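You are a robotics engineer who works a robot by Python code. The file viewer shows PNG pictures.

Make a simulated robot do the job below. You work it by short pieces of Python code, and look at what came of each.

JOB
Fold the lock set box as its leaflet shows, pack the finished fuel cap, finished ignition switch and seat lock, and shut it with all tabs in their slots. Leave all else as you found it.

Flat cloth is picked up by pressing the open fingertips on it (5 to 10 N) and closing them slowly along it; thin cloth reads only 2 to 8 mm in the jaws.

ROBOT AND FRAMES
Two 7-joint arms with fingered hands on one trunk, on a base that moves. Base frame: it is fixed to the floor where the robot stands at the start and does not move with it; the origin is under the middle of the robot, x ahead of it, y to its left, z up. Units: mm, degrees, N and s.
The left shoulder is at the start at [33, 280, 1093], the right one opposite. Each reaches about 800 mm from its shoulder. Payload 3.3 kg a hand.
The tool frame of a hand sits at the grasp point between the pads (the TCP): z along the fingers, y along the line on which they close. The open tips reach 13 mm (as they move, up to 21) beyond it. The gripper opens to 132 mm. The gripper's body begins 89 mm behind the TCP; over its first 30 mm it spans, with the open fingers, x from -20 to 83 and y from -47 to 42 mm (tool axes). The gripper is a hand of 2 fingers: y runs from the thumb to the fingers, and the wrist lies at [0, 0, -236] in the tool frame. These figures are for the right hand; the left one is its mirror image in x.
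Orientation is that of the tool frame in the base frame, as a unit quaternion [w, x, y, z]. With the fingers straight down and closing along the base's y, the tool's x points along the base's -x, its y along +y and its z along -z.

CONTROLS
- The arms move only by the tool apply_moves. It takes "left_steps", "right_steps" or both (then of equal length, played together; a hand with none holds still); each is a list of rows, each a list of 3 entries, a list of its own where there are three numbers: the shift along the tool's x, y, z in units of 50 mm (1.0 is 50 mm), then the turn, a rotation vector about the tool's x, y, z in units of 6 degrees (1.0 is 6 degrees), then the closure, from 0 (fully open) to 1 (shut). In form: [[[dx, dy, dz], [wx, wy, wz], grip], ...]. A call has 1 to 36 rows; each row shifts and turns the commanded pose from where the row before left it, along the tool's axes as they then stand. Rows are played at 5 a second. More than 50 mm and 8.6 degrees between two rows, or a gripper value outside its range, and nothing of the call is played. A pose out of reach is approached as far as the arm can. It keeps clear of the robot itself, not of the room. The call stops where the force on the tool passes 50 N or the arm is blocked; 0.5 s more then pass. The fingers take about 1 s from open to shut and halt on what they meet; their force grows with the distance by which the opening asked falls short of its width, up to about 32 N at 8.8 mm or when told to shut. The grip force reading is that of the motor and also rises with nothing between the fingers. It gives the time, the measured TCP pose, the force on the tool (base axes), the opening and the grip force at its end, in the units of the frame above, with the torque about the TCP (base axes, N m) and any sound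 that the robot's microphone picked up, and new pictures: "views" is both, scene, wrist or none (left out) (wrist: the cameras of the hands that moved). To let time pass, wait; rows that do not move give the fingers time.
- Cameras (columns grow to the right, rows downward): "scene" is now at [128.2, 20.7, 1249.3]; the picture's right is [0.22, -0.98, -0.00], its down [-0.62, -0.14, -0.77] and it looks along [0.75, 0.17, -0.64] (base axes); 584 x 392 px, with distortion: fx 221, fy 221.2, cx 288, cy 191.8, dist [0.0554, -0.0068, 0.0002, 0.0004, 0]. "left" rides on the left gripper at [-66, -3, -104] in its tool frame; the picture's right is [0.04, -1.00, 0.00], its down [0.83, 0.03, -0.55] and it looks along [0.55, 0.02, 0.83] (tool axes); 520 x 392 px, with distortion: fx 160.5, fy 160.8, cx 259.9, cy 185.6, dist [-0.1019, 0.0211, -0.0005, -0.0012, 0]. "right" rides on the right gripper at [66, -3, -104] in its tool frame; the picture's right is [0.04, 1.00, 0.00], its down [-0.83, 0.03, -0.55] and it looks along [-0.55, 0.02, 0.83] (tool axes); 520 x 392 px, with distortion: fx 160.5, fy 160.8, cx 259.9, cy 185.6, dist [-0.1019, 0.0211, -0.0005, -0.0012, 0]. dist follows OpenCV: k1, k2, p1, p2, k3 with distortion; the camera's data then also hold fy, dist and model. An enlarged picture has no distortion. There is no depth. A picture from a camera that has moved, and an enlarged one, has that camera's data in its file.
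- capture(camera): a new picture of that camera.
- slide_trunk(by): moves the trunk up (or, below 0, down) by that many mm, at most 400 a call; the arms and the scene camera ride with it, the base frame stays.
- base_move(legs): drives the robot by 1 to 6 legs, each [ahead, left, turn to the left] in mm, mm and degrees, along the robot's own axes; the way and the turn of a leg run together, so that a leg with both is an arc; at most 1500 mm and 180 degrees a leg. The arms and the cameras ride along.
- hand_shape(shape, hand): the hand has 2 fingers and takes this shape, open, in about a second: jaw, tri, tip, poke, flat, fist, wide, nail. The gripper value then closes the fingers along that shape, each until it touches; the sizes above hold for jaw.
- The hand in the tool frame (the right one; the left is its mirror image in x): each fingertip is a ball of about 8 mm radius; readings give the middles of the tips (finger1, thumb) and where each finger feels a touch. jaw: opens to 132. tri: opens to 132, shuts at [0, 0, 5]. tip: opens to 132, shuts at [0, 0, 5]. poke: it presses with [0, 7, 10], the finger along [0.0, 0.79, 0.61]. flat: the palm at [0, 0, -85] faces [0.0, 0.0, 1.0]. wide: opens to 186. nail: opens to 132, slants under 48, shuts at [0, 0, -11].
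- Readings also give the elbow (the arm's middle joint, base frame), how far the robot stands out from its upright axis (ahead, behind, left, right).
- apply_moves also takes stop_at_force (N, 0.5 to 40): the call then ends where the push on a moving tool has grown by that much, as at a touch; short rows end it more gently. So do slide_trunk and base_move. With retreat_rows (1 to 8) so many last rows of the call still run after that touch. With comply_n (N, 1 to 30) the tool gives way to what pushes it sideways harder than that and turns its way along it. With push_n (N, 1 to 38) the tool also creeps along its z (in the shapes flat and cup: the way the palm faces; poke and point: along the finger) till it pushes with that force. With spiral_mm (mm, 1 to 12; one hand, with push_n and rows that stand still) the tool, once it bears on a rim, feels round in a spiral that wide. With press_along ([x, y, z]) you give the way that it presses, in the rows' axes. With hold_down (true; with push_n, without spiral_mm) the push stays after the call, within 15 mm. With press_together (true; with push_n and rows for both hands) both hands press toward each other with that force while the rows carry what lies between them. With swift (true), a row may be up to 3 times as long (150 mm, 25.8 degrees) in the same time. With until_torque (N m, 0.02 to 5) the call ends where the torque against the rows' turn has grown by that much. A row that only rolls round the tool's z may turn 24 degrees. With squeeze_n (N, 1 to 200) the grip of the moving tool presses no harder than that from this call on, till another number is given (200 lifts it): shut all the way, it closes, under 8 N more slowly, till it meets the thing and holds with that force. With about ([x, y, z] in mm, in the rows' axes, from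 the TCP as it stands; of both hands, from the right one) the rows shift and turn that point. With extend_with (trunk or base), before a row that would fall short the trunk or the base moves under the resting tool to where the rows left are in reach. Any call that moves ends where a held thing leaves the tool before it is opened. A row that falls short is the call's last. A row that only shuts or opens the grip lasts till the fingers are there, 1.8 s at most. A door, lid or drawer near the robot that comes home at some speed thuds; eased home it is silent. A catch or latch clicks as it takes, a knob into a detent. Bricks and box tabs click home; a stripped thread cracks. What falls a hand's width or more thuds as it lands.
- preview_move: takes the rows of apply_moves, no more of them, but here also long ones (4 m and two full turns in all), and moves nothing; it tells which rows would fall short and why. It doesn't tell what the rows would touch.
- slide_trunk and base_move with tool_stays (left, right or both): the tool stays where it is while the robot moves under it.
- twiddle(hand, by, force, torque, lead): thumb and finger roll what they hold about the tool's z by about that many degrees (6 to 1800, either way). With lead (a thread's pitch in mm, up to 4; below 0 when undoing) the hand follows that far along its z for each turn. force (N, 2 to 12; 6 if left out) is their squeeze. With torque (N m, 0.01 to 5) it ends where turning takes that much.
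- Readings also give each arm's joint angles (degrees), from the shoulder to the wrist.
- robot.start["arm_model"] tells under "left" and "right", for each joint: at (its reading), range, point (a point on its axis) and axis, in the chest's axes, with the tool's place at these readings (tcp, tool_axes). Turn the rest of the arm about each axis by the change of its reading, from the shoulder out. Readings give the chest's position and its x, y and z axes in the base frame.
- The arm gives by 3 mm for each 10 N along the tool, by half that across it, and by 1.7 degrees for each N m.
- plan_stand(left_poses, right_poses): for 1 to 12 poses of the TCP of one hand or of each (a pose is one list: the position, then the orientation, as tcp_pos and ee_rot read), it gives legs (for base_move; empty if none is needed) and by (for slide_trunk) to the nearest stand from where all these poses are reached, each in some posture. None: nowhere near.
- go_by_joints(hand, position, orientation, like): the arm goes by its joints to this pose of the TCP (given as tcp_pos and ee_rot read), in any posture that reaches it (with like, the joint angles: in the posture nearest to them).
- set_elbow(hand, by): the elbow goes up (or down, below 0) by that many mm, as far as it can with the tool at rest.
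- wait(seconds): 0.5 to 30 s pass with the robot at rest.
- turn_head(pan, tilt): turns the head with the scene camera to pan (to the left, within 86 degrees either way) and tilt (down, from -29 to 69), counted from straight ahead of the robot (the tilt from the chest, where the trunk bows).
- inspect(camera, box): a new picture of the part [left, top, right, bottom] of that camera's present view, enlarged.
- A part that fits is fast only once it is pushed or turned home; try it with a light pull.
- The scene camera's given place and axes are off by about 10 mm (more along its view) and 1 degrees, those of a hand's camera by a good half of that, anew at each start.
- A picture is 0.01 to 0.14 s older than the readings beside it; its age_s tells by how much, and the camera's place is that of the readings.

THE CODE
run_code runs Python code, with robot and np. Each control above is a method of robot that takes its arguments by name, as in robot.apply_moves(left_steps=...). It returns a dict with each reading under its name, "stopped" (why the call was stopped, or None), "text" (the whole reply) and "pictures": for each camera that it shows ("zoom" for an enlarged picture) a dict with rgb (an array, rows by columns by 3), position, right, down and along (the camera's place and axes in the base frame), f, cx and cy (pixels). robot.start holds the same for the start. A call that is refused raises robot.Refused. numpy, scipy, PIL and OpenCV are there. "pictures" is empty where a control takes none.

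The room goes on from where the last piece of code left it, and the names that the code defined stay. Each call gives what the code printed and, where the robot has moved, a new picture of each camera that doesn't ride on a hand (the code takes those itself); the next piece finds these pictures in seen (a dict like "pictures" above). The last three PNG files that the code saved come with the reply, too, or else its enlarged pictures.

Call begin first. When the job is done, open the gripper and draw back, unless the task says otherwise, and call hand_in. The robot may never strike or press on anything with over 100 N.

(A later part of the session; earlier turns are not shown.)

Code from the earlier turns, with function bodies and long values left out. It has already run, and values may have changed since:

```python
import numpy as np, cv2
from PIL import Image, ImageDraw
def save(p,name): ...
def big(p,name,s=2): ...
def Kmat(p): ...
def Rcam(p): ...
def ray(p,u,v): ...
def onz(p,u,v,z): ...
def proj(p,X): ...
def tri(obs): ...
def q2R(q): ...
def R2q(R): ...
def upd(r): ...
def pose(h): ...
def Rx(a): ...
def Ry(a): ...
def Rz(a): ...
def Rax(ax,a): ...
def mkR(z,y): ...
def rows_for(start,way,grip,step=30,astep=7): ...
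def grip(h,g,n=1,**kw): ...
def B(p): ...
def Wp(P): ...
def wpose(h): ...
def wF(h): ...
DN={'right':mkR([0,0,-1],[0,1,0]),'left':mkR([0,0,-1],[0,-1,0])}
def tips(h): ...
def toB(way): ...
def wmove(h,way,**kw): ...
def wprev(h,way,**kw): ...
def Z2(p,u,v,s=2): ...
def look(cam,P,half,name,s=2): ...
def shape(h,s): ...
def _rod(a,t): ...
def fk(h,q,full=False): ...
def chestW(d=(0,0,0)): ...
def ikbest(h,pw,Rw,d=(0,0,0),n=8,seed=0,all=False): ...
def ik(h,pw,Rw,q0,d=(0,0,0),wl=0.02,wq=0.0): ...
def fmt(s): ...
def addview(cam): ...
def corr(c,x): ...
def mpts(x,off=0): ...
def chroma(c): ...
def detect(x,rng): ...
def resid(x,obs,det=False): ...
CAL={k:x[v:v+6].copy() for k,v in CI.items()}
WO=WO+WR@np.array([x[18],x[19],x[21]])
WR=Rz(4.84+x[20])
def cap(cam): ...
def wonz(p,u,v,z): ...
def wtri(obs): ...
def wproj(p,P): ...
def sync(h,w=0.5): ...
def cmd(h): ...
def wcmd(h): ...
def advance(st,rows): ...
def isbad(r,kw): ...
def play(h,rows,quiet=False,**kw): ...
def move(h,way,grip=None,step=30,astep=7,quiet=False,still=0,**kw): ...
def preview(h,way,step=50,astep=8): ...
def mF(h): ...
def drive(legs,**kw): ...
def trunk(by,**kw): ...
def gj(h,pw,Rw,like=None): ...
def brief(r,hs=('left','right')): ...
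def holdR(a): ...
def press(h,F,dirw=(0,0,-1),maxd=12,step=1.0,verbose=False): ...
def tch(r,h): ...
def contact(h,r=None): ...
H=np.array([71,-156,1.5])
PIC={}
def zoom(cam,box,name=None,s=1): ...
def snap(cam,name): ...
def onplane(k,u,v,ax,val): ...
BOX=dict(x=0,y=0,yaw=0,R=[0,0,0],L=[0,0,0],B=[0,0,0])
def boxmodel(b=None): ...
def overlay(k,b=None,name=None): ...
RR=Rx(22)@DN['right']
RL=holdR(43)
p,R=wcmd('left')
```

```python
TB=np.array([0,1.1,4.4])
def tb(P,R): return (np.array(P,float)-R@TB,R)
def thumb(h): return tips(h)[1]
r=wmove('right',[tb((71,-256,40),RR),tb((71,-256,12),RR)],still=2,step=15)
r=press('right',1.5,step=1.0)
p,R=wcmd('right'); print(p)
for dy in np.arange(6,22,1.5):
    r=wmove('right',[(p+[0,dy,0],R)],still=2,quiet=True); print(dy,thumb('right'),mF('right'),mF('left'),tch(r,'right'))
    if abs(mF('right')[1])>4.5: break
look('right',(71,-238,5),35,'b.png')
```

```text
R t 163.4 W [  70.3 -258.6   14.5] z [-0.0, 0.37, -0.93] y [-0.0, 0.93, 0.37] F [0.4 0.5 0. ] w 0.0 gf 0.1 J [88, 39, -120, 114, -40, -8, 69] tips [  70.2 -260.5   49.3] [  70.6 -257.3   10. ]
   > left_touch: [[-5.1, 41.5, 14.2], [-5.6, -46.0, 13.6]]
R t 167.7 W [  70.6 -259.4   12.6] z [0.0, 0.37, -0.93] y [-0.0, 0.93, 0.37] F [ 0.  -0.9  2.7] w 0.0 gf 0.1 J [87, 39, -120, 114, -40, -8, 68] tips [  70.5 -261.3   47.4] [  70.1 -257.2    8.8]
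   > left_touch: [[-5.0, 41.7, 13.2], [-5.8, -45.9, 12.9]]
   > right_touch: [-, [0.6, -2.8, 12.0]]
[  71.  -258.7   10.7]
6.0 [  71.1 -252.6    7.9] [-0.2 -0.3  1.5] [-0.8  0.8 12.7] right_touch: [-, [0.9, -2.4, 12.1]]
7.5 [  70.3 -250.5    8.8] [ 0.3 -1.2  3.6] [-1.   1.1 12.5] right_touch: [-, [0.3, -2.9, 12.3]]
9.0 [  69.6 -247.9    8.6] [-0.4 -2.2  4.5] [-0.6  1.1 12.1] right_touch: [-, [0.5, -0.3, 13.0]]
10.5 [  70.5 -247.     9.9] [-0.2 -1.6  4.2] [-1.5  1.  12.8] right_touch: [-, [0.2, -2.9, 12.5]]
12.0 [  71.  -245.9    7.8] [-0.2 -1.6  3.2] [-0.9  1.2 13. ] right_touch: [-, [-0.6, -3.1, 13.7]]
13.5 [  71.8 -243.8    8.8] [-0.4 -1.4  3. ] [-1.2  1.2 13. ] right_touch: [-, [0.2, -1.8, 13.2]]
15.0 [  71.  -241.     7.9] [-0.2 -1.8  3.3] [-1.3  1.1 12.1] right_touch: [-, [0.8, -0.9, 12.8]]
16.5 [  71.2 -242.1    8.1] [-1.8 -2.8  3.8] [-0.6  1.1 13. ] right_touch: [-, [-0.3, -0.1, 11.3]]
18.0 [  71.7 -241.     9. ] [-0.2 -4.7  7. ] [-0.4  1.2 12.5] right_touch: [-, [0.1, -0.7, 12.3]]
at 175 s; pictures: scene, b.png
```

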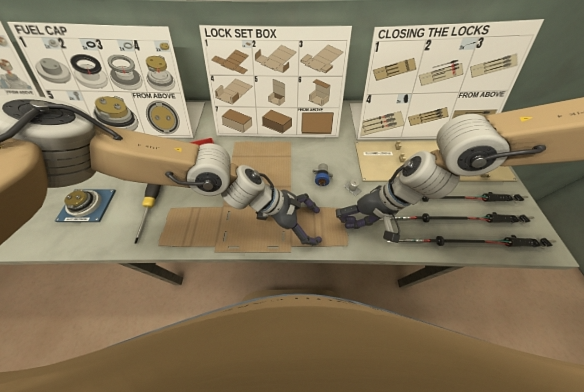

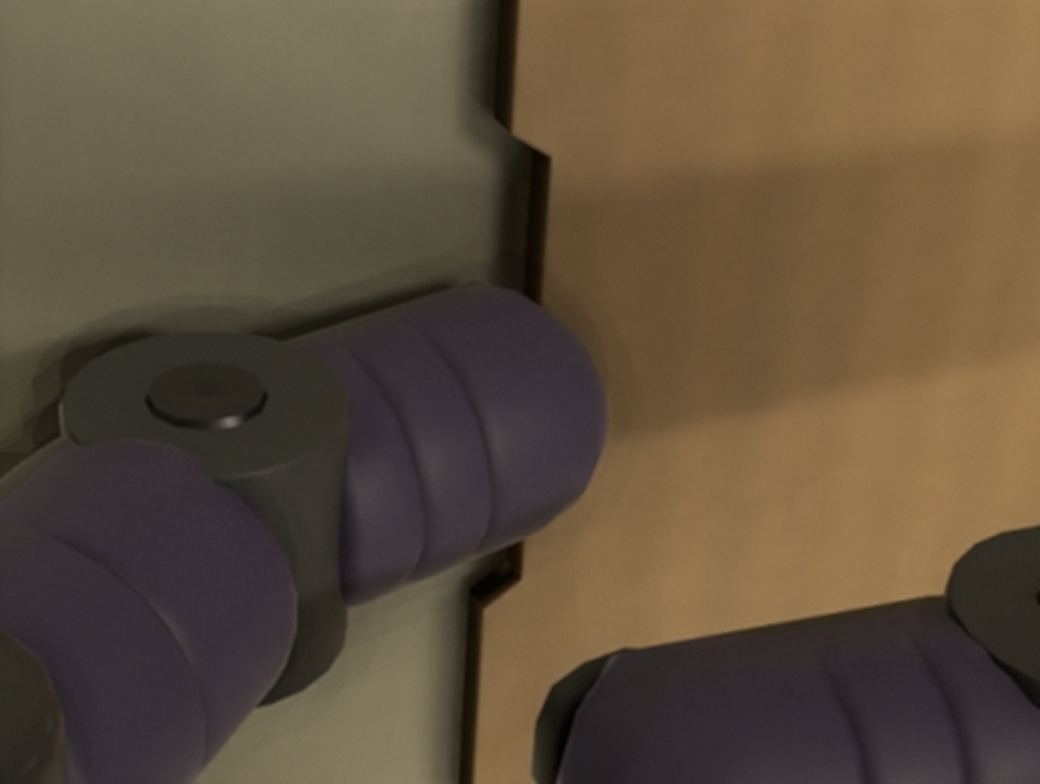

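```python
def arc_edge(h,H,s,off,n,Ft=3.0,stepl=4.0,verbose=True):
    """carry a panel edge on the thumbnail. s: sign of outward Y"""
    for i in range(n):
        c=thumb(h)+off; u=c-H; u[0]=0; rad=np.linalg.norm(u); u/=rad; t=np.array([0,-s*u[2],s*u[1]])
        fr=mF(h)@u; p,R=wcmd(h)
        r=wmove(h,[(p+t*stepl-u*(stepl**2/2/rad+np.clip((Ft-fr)*0.25,-0.6,0.8)),R)],still=2,quiet=True,step=2.0)
        F=mF(h)
        if verbose: print(i,thumb(h),round(rad,1),'ang',round(np.degrees(np.arctan2(u[2],s*u[1])),1),'Fr',round(F@u,1),'Ft',round(F@t,2),tch(r,h))
        if np.linalg.norm(F)<0.6: break
    return r
H3=np.array([71,-176,1.5])
r=arc_edge('right',H3,-1,np.array([0,4,-6.]),7)
look('scene',(60,-170,10),110,'a.png'); look('right',thumb('right'),50,'b.png')
```

```text
0 [  70.9 -239.7    8.2] 61.1 ang 1.4 Fr 2.2 Ft 0.57 right_touch: [-, [1.5, 1.6, 14.3]]
1 [  70.1 -239.7   12.5] 59.7 ang 0.6 Fr 3.7 Ft -0.03 right_touch: [-, [1.0, 2.2, 14.4]]
2 [  70.4 -239.5   17.5] 59.9 ang 4.8 Fr 4.0 Ft -0.13 right_touch: [-, [1.4, 1.8, 15.2]]
3 [  70.6 -238.8   22.2] 60.3 ang 9.6 Fr 4.1 Ft -0.8 right_touch: [-, [0.4, 3.0, 14.2]]
4 [  70.  -238.2   26.2] 60.6 ang 14.1 Fr 4.7 Ft -1.24 right_touch: [-, [2.5, 2.0, 14.2]]
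5 [  71.2 -236.4   30.7] 61.1 ang 17.8 Fr 4.4 Ft -1.09 right_touch: [-, [1.9, 1.6, 13.9]]
6 [  71.1 -233.6   34. ] 61.0 ang 22.4 Fr 0.2 Ft 0.08
at 184 s; pictures: scene, a.png, b.png
```

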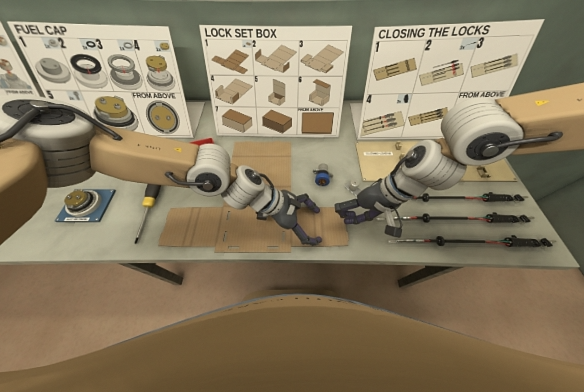

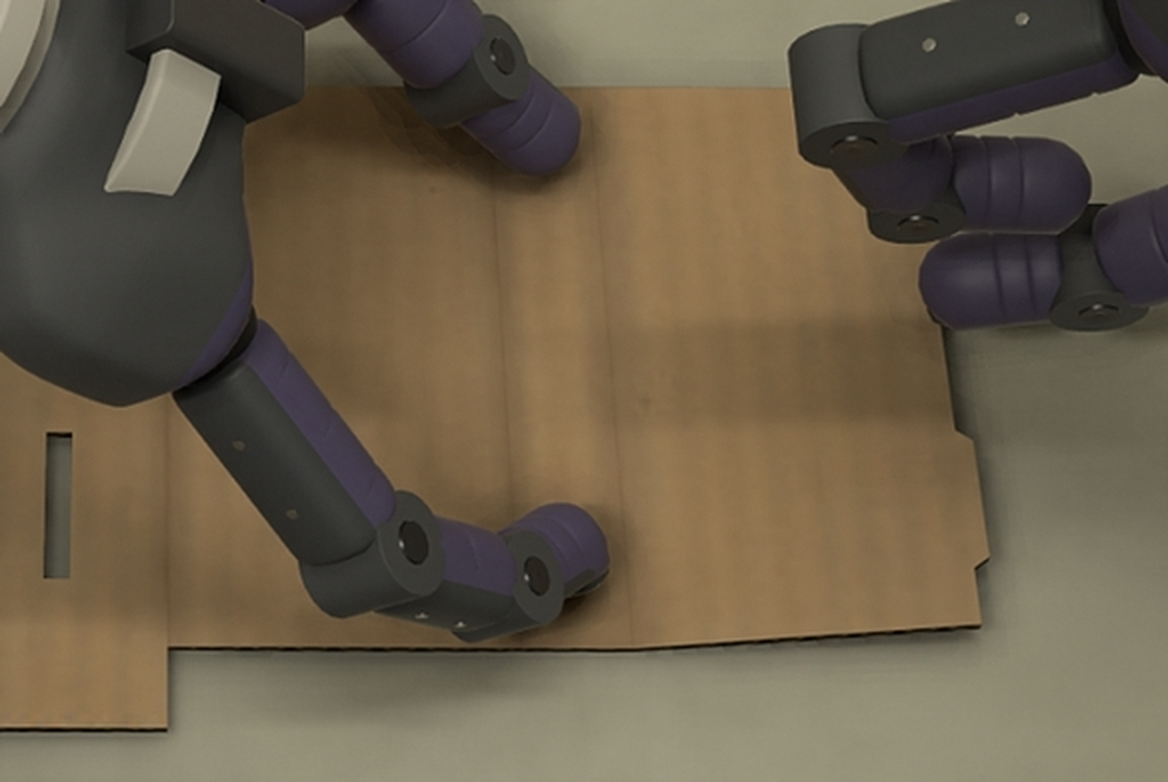

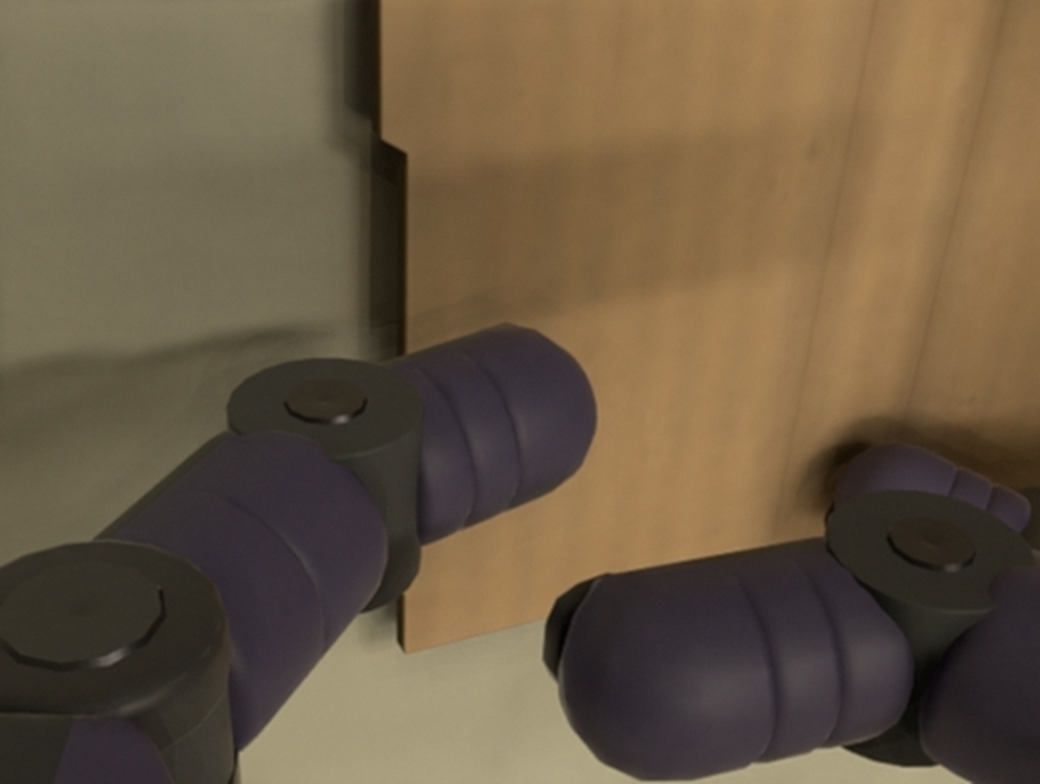

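```python
r=press('left',19,step=1.0)
r=wmove('right',[tb((71,-252,34),RR),tb((71,-252,12),RR),tb((71,-250,8),RR)],still=2,step=15)
r=wmove('right',[tb((71,-240,7.5),RR)],still=2,step=3)
r=wmove('right',[tb((71,-238,10.5),RR)],still=2,step=3); print(mF('right'))
r=wmove('right',[tb((71,-237.3,14),RR)],still=2,step=3); print(mF('right'),wcmd('right')[0]+RR@TB)
look('right',thumb('right'),35,'b.png')
```

```text
L t 187.4 W [  71.7 -156.7   15.8] z [-0.01, -0.69, -0.72] y [-1.0, 0.01, 0.0] F [-1.7  2.6 19.8] w 66.1 gf 0.0 J [75, 13, -116, 93, -19, -4, -20] tips [  30.  -160.2   12.3] [ 112.3 -160.6   11.9]
   > left_touch: [[-5.2, 41.9, 13.6], [-4.8, -46.3, 13.1]]
R t 189.3 W [  70.2 -252.1   12.6] z [-0.0, 0.37, -0.93] y [-0.0, 0.93, 0.37] F [-0.1 -0.3 -0.3] w 0.0 gf 0.1 J [86, 38, -118, 114, -41, -8, 69] tips [  70.2 -254.    47.4] [  70.1 -250.1    8. ]
   > left_touch: [[-4.8, 41.4, 14.6], [-5.3, -45.8, 13.9]]
R t 190.8 W [  70.  -241.3   13. ] z [0.0, 0.37, -0.93] y [-0.0, 0.93, 0.37] F [ 0.4 -2.6  1.8] w 0.0 gf 0.0 J [86, 37, -117, 113, -42, -9, 70] tips [  69.8 -243.2   47.8] [  69.4 -240.4    8.3]
   > left_touch: [[-4.7, 42.1, 14.9], [-5.8, -45.7, 13.7]]
   > right_touch: [-, [-0.5, 2.3, 10.4]]
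R t 192.1 W [  70.2 -241.6   16. ] z [-0.0, 0.37, -0.93] y [0.0, 0.93, 0.37] F [ 0.6 -4.1  0.5] w 0.0 gf 0.0 J [86, 36, -117, 113, -42, -9, 71] tips [  70.1 -243.4   50.8] [  70.4 -240.2   10.2]
   > left_touch: [[-5.3, 42.1, 14.7], [-4.1, -46.0, 13.4]]
   > right_touch: [-, [0.5, 4.5, 9.4]]
[ 0.6 -4.1  0.5]
R t 193.4 W [  70.2 -241.9   19.3] z [-0.0, 0.37, -0.93] y [0.0, 0.93, 0.37] F [ 0.3 -5.6  0.3] w 0.0 gf 0.1 J [87, 36, -117, 114, -43, -9, 72] tips [  70.2 -243.6   54.1] [  69.9 -239.2   15.2]
   > left_touch: [[-4.8, 41.9, 15.2], [-5.4, -45.4, 13.6]]
   > right_touch: [-, [0.5, 5.2, 7.8]]
[ 0.3 -5.6  0.3] [  71.  -237.3   14. ]
at 193 s; pictures: scene, b.png
```

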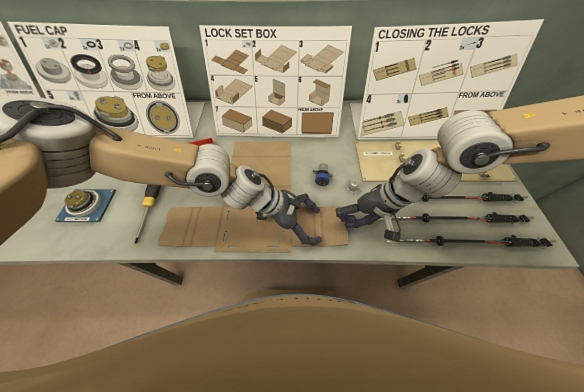

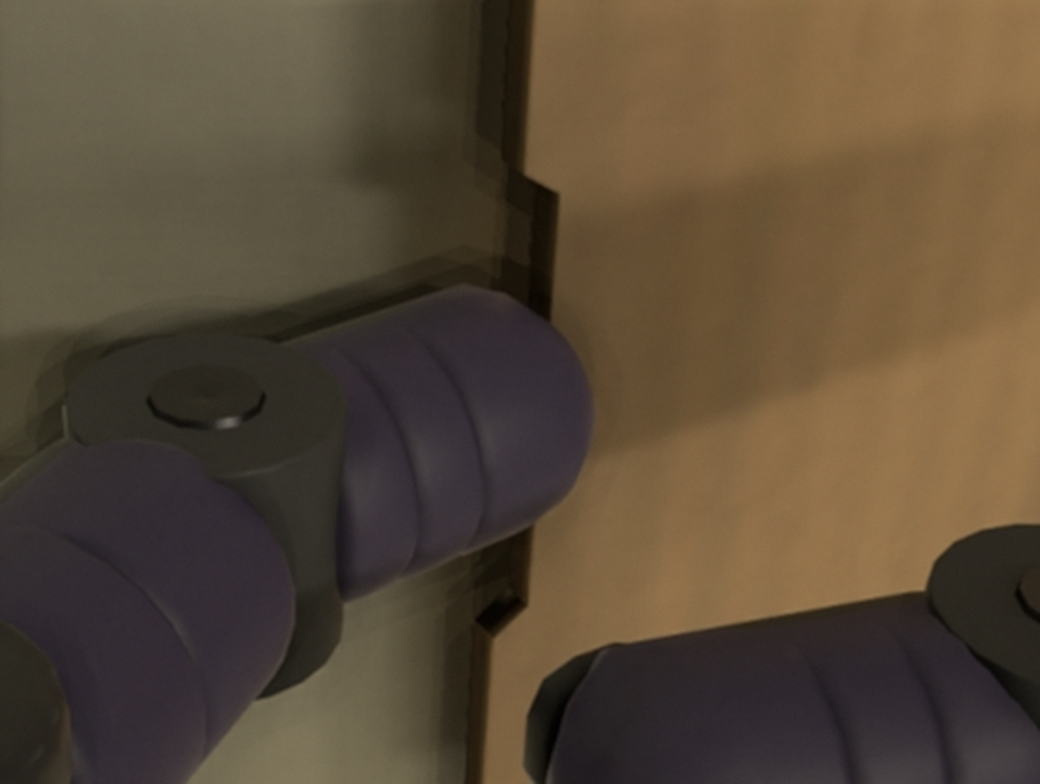

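```python
def arcpts(H,s,rad,angs,off): return [H+np.array([0,s*rad*np.cos(np.radians(a)),rad*np.sin(np.radians(a))])-off for a in angs]
off=np.array([0,5.1,-1.6])
r=wmove('right',[tb(P,RR) for P in arcpts(H3,-1,57.3,np.arange(15,41,5),off)],still=1,step=30)
if abs(mF('right')[1])>1.5 or abs(wF('right')[1])>1.5:
    r=wmove('right',[tb(P,RR) for P in arcpts(H3,-1,57.3,np.arange(45,66,5),off)],still=2,step=30)
look('scene',(60,-170,20),110,'a.png'); look('right',thumb('right'),50,'b.png')
```

```text
R t 195.3 W [  70.5 -229.9   45.2] z [-0.0, 0.37, -0.93] y [-0.0, 0.93, 0.37] F [ 0.9 -6.8  3.8] w 0.0 gf 0.1 J [91, 35, -116, 117, -45, -8, 77] tips [  70.4 -231.6   80. ] [  70.1 -226.8   43.6]
   > left_touch: [[-4.6, 42.0, 13.4], [-5.1, -45.6, 12.7]]
   > right_touch: [-, [0.3, 4.6, 9.2]]
R t 197.2 W [  72.4 -207.3   60.1] z [-0.0, 0.37, -0.93] y [-0.0, 0.93, 0.37] F [-1.2 -3.7  5.2] w 0.0 gf 0.0 J [92, 31, -114, 117, -47, -7, 81] tips [  72.3 -209.1   94.9] [  72.3 -207.2   53.2]
   > left_touch: [[-4.7, 42.6, 14.5], [-4.8, -45.6, 14.0]]
   > right_touch: [-, [0.4, 3.8, 7.1]]
at 198 s; pictures: scene, a.png, b.png
```

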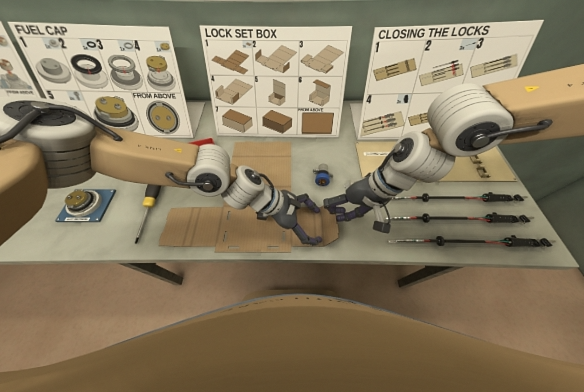

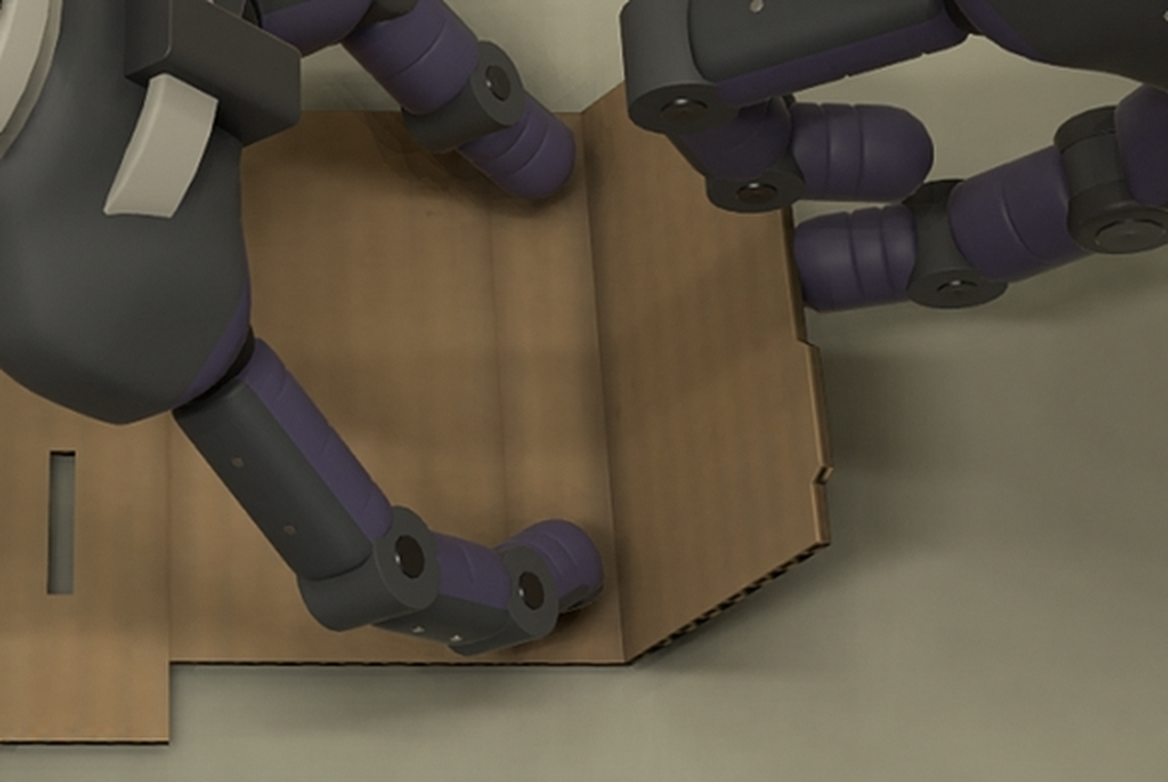

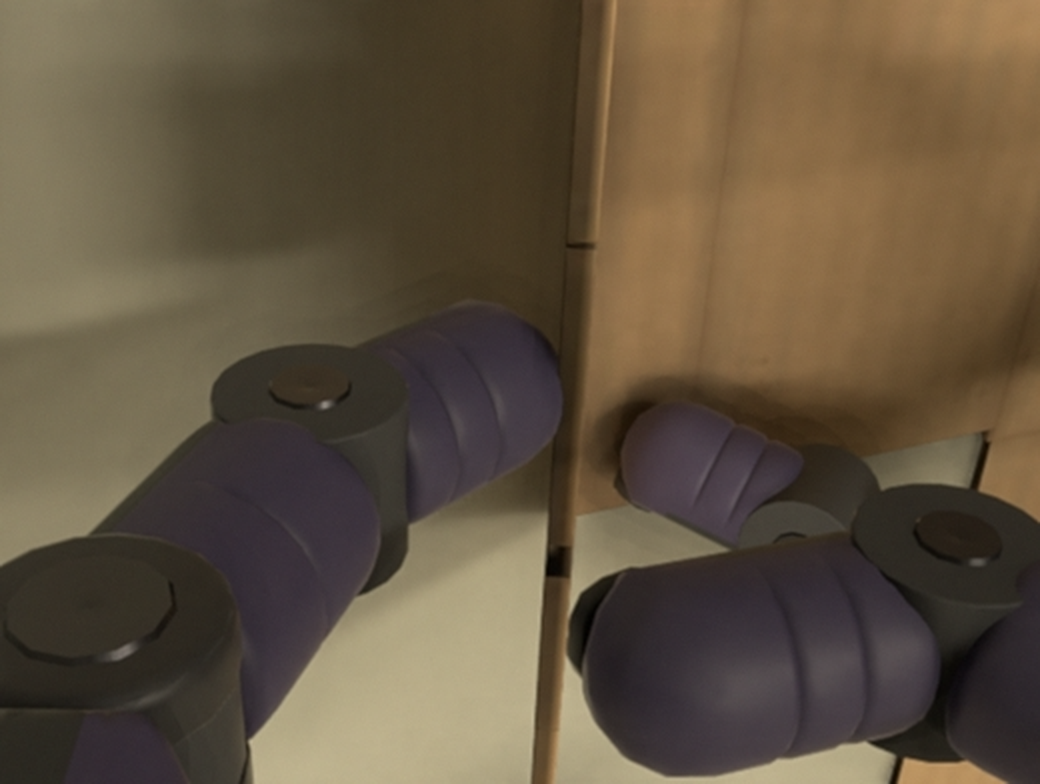

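```python
r=wmove('right',[tb((71,-213,58),RR),tb((71,-235,52),RR),tb((71,-255,45),RR)],still=2,step=8)
look('scene',(60,-170,20),110,'a.png'); 
BOX['R']=[0,0,40]; overlay('a'); snap('left','b.png')
```

```text
R t 199.9 W [  70.5 -255.6   49.8] z [-0.0, 0.37, -0.93] y [-0.0, 0.93, 0.37] F [-0.  -0.1 -0.1] w 0.0 gf 0.2 J [91, 41, -116, 118, -46, -6, 73] tips [  70.4 -257.4   84.6] [  70.5 -253.5   45.1]
   > left_touch: [[-4.9, 42.0, 13.3], [-5.3, -46.3, 13.0]]
at 200 s; pictures: scene, a.png, b.png
```

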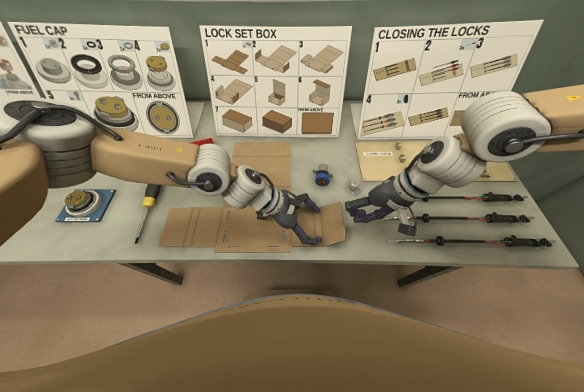

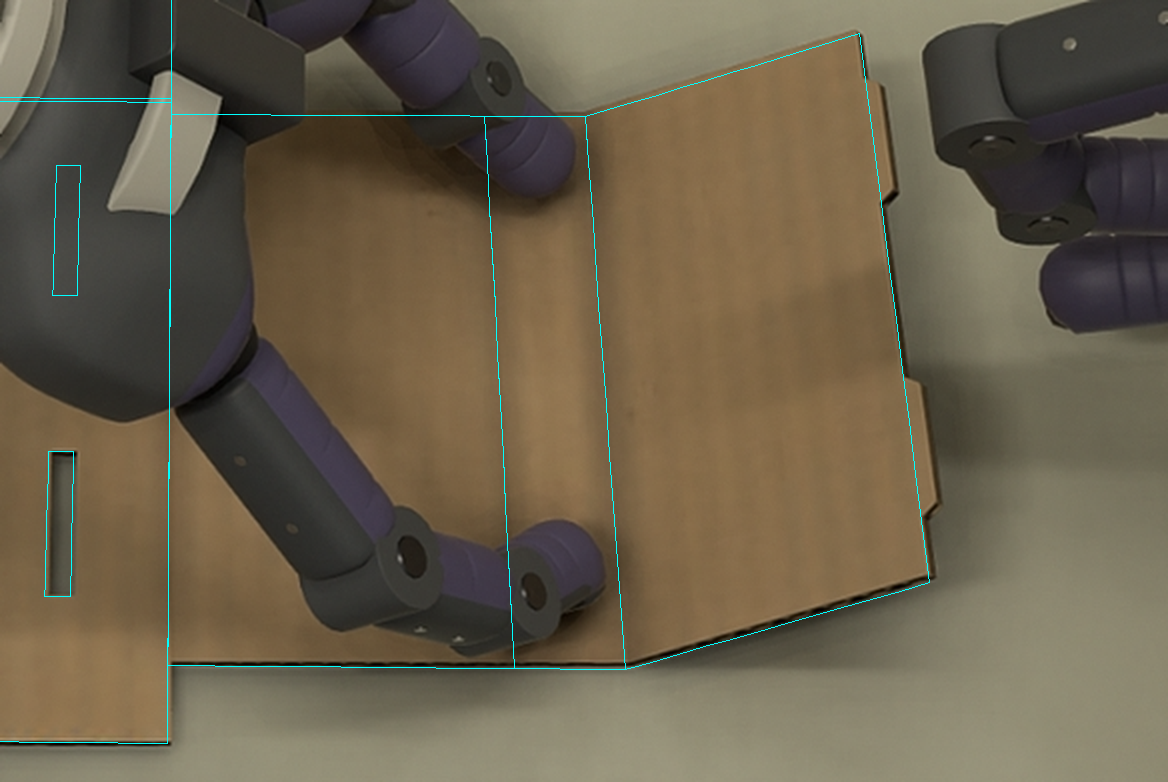

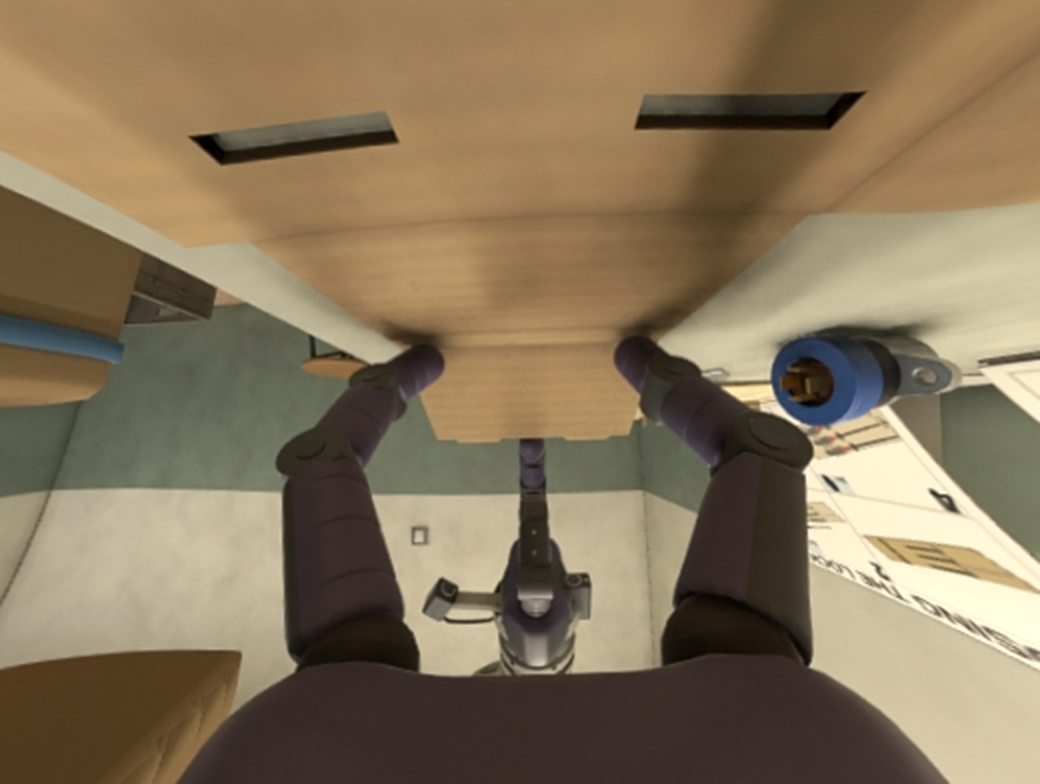

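```python
def facept(H,s,ang,rad,offn=9.0):
    a=np.radians(ang); u=np.array([0,s*np.cos(a),np.sin(a)]); n=np.array([0,-s*np.sin(a),np.cos(a)])
    return H+u*rad-n*offn
H3=np.array([71,-175.8,2.0])
way=[tb((71,-250,25),Rx(28)@DN['right']),tb(facept(H3,-1,34,48),Rx(28)@DN['right'])]
r=wmove('right',way,step=10,still=1)
for a0,a1 in [(40,65),(70,90),(95,105),(110,115)]:
    way=[tb(facept(H3,-1,a,48),Rx(np.interp(a,[40,100],[28,42]))@DN['right']) for a in range(a0,a1+1,5)]
    r=wmove('right',way,still=2); print(a1,mF('left'))
look('scene',(60,-170,20),110,'b.png'); BOX['R']=[0,0,115]; overlay('b')
r=wmove('right',[tb(facept(H3,-1,a,48),Rx(42)@DN['right']) for a in (105,95,85,75)]+[tb((71,-225,60),Rx(42)@DN['right'])],still=2)
look('scene',(60,-170,20),110,'a.png'); BOX['R']=[0,0,90]; overlay('a')
```

```text
R t 201.5 W [  70.  -222.8   25.8] z [0.0, 0.47, -0.88] y [-0.0, 0.88, 0.47] F [ 0.4  0.4 -0.1] w 0.0 gf 0.1 J [84, 39, -115, 113, -37, -7, 67] tips [  69.7 -228.2   60.2] [  70.  -220.2   21.4]
   > left_touch: [[-5.6, 41.6, 14.5], [-4.5, -45.6, 13.3]]
R t 203.3 W [  70.  -205.4   44.5] z [-0.0, 0.56, -0.83] y [-0.0, 0.83, 0.56] F [ 0.3 -0.8 -1.1] w 0.0 gf 0.0 J [83, 41, -113, 114, -34, -4, 66] tips [  69.9 -214.4   78.2] [  70.  -202.4   40.4]
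   > left_touch: [[-4.6, 41.9, 14.3], [-5.0, -45.6, 12.6]]
   > right_touch: [-, [-0.5, 6.9, 6.4]]
65 [-2.2  2.5 19.9]
R t 204.8 W [  70.5 -186.4   54.7] z [-0.0, 0.63, -0.77] y [0.0, 0.77, 0.63] F [-0.2 -1.4  0.2] w 0.0 gf 0.2 J [80, 42, -112, 114, -29, -2, 63] tips [  70.5 -198.7   87.3] [  70.1 -182.1   51.5]
   > left_touch: [[-4.5, 41.6, 14.6], [-4.9, -45.9, 14.5]]
   > right_touch: [-, [1.8, 4.0, 13.5]]
90 [-1.7  3.  20.3]
R t 205.9 W [  70.4 -176.9   53.7] z [-0.0, 0.66, -0.75] y [0.0, 0.75, 0.66] F [ 0.2 -4.7  0.6] w 0.0 gf 0.1 J [78, 42, -111, 112, -27, -2, 62] tips [  70.4 -190.4   85.8] [  70.  -174.    49.4]
   > left_touch: [[-4.4, 41.6, 14.6], [-1.2, -45.9, 12.8]]
   > right_touch: [-, [1.1, 0.1, 14.5]]
105 [-2.   4.5 20.4]
R t 206.8 W [  69.9 -168.7   52.4] z [-0.0, 0.66, -0.75] y [0.0, 0.75, 0.66] F [ 0.3 -6.1  1.3] w 0.0 gf 0.1 J [78, 40, -111, 112, -27, -2, 63] tips [  70.  -182.3   84.5] [  69.6 -165.9   48.1]
   > left_touch: [[-1.2, 41.7, 13.9], [0.1, -46.3, 12.6]]
   > right_touch: [-, [1.3, 0.9, 15.0]]
115 [-1.6  7.4 21.8]
R t 208.7 W [  72.1 -226.7   61.8] z [-0.01, 0.67, -0.74] y [0.0, 0.74, 0.67] F [-0.1 -0.   0.1] w 0.0 gf 0.1 J [81, 51, -113, 115, -28, 4, 57] tips [  72.2 -240.5   93.8] [  71.9 -222.9   58.3]
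   > left_touch: [[-5.3, 42.3, 14.3], [-5.2, -46.4, 13.5]]
at 209 s; pictures: scene, b.png, a.png
```

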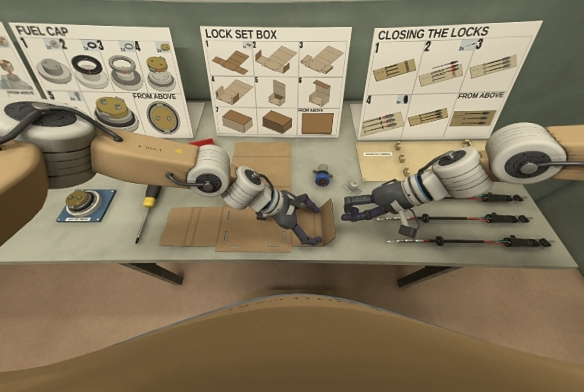

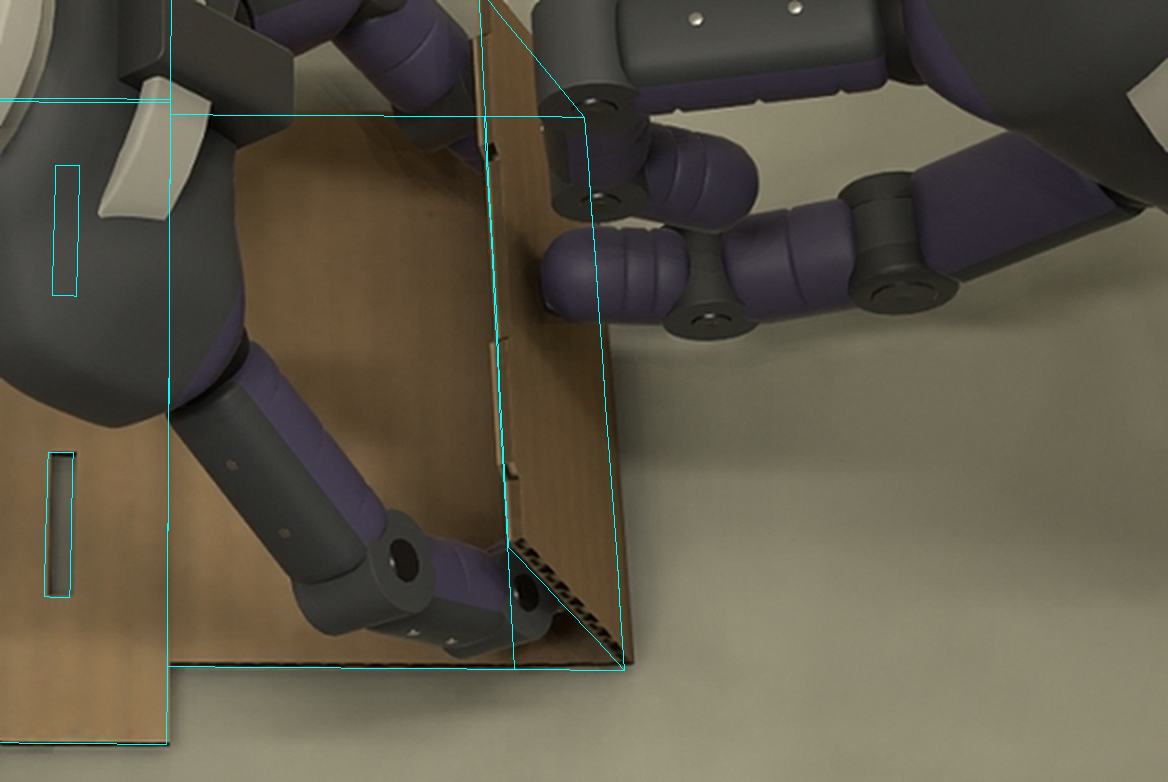

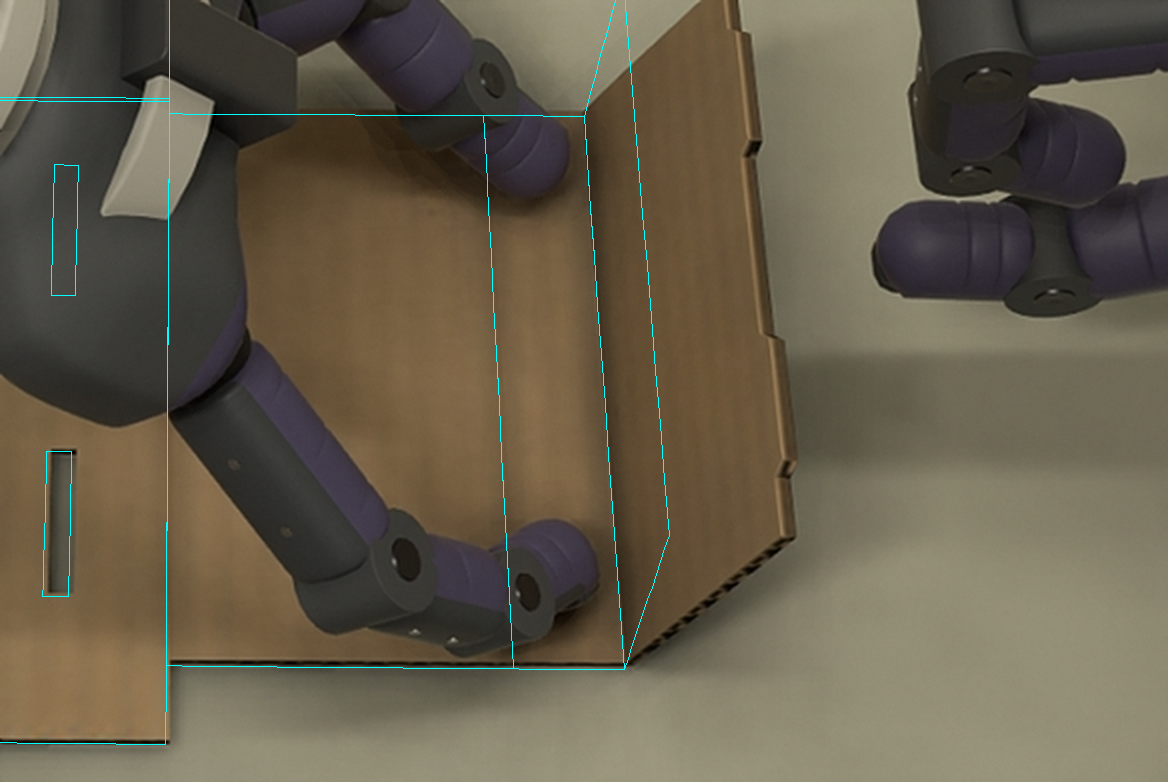

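```python
def wingang(k,uv_tip,s,hinge):
    P=onplane(k,*uv_tip,0,17.5+BOX['x']); d=P-hinge; return P,np.degrees(np.arctan2(d[2],s*d[1])),np.hypot(d[1],d[2])
print(wingang('a',(779,538),-1,H3), wingang('b',(512,543),-1,H3))
R42=Rx(42)@DN['right']
r=wmove('right',[tb(facept(H3,-1,a,48),R42) for a in (62,70,80,90,100,105,110)],still=2)
for i in range(4):
    r=upd(robot.wait(seconds=2)); print(mF('right'))
r=wmove('right',[tb(facept(H3,-1,a,48),R42) for a in (105,100,95,90,85,80,75,70)]+[tb((71,-225,60),R42)],still=2)
look('scene',(60,-170,20),110,'a.png'); BOX['R']=[0,0,70]; overlay('a')
```

```text
(array([  17. , -194.1,   62. ]), np.float64(73.06062225615477), np.float64(62.746384841508615)) (array([  17. , -150.5,   58.9]), np.float64(114.00869108915542), np.float64(62.29743722043707))
R t 210.6 W [  70.5 -171.1   53.3] z [-0.0, 0.67, -0.75] y [0.0, 0.75, 0.67] F [-0.5 -2.9  0.8] w 0.0 gf 0.0 J [78, 41, -111, 112, -27, -2, 62] tips [  70.5 -184.7   85.4] [  70.2 -167.3   49.8]
   > left_touch: [[-4.1, 42.1, 14.5], [-1.1, -46.4, 12.9]]
   > right_touch: [-, [-1.3, 1.7, 14.1]]
[-0.1 -3.1  1.2]
[-0.2 -3.3  1.3]
[ 0.3 -3.   1.2]
[ 0.6 -2.8  0.6]
R t 221.3 W [  68.  -226.3   61.9] z [-0.0, 0.67, -0.74] y [0.0, 0.74, 0.67] F [-0.3 -0.1 -0.1] w 0.0 gf 0.0 J [80, 51, -112, 115, -28, 3, 57] tips [  68.  -240.    93.9] [  68.  -223.    58.6]
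   > left_touch: [[-5.3, 42.3, 14.0], [-4.4, -46.4, 13.8]]
at 221 s; pictures: scene, a.png
```

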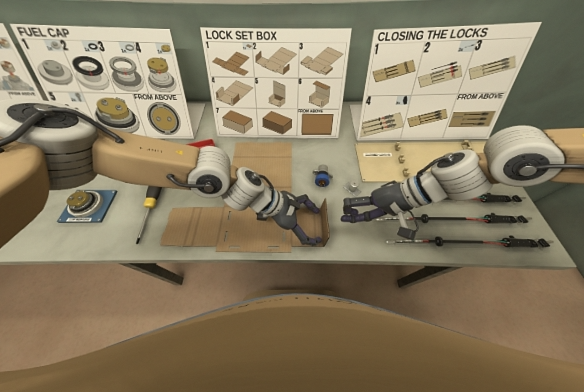

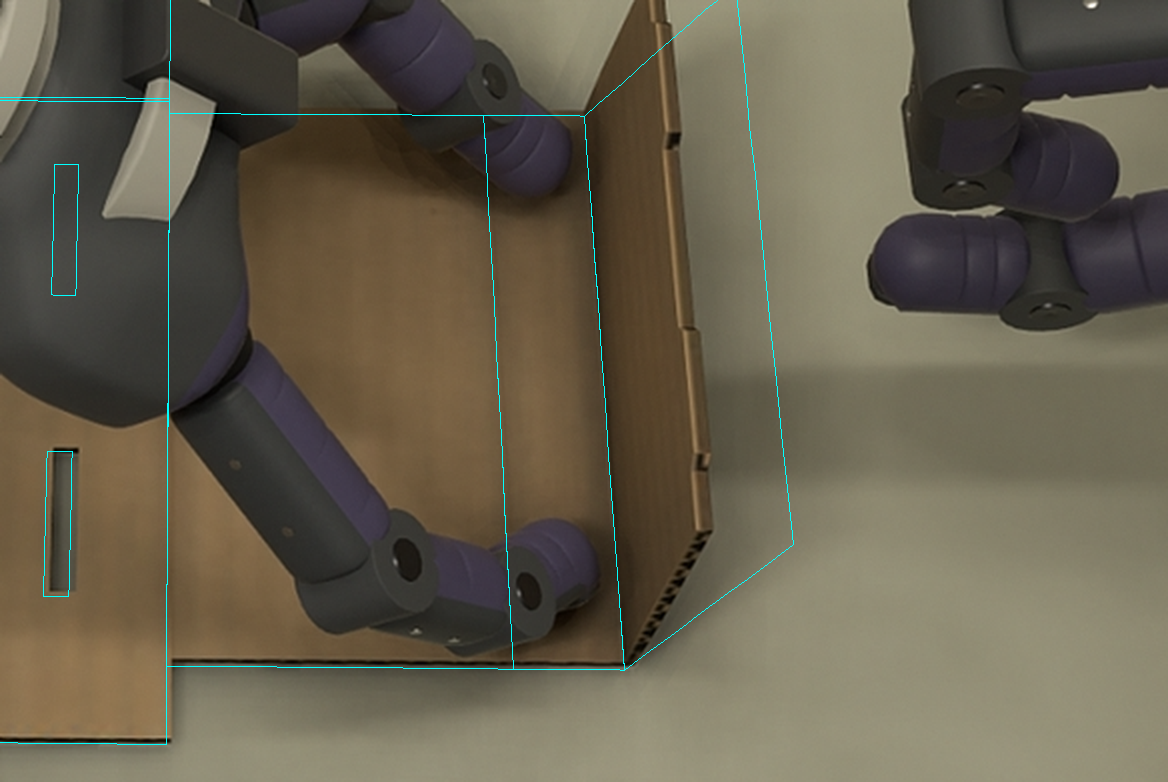

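```python
print(wingang('a',(696,531),-1,H3))
r=wmove('right',[tb((71,-270,130),Rx(25)@DN['right'])])
p,R=wcmd('left')
r=wmove('left',[(p+[0,6,10],R),(p+[0,50,70],R),((60,60,140),Rz(-45)@Rx(-25)@DN['left']),((60,130,140),Rx(-22)@DN['left'])])
r=drive([[0,180,0]])
r=shape('left','poke'); print(r['left_fingertips'])
r=shape('right','jaw'); r=grip('right',0.5)
r=wmove('left',[((71,270,90),Rx(-22)@DN['left'])],still=2)
BOX['R']=[0,0,86]
look('scene',(60,200,10),130,'a.png'); overlay('a'); snap('left','b.png'); overlay('b')
```

```text
(array([  17. , -180.1,   65.2]), np.float64(86.15187942954358), np.float64(63.36144183910368))
R t 222.5 W [  71.6 -271.5  134.8] z [-0.0, 0.42, -0.91] y [-0.0, 0.91, 0.42] F [-0.1 -0.2 -0.5] w 0.0 gf 0.1 J [102, 49, -110, 126, -53, 5, 77] tips [  71.5 -275.2  169.5] [  71.6 -269.2  130.7]
   > left_touch: [[-5.9, 41.5, 14.1], [-5.0, -45.7, 13.7]]
L t 227.4 W [ 59.1 129.8 141.1] z [-0.0, -0.38, -0.93] y [-0.0, -0.93, 0.38] F [-0.8  0.3 -0.2] w 65.9 gf 0.1 J [104, 55, -110, 125, -58, 9, 69] tips [ 58.9  89.5 150.4] [ 58.5 167.2 120.6]
L t 229.0 W [ 55.9 305.4 142.6] z [-0.0, -0.37, -0.93] y [-0.01, -0.93, 0.37] F [ 0.6 -0.   1.2] w 65.9 gf 0.1 J [104, 55, -110, 125, -58, 9, 69] tips [ 55.6 265.1 151.7] [ 55.3 343.  122.3]
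R t 229.0 W [ 65.9 -96.7 134.8] z [-0.0, 0.42, -0.91] y [0.0, 0.91, 0.42] F [-0.3  0.6  0.4] w 0.0 gf 0.1 J [102, 49, -111, 126, -51, 4, 77] tips [  66.  -100.4  169.5] [ 65.9 -94.4 130.7]
chest [-248.7   74.5  435.1] [332.1, 127.1, 5.1]
[[0.0, 9.1, -30.9], [0.3, 4.3, 3.8]]
R t 233.4 W [ 66.9 -94.4 133.6] z [-0.0, 0.42, -0.91] y [-0.0, 0.91, 0.42] F [ 0.1  0.  -0.1] w 64.8 gf 0.1 J [102, 49, -111, 126, -52, 4, 77] tips [ 66.1 -56.4 146.3] [  66.9 -129.9  112.2]
L t 235.6 W [ 72.1 271.4  90. ] z [0.0, -0.37, -0.93] y [0.0, -0.93, 0.37] F [ 0.2 -0.2  0.1] w 0.3 gf 0.1 J [95, 46, -111, 118, -52, 2, 68] tips [ 72.4 273.4 124.9] [ 71.9 269.5  84.7]
at 236 s; pictures: scene, a.png, b.png
```

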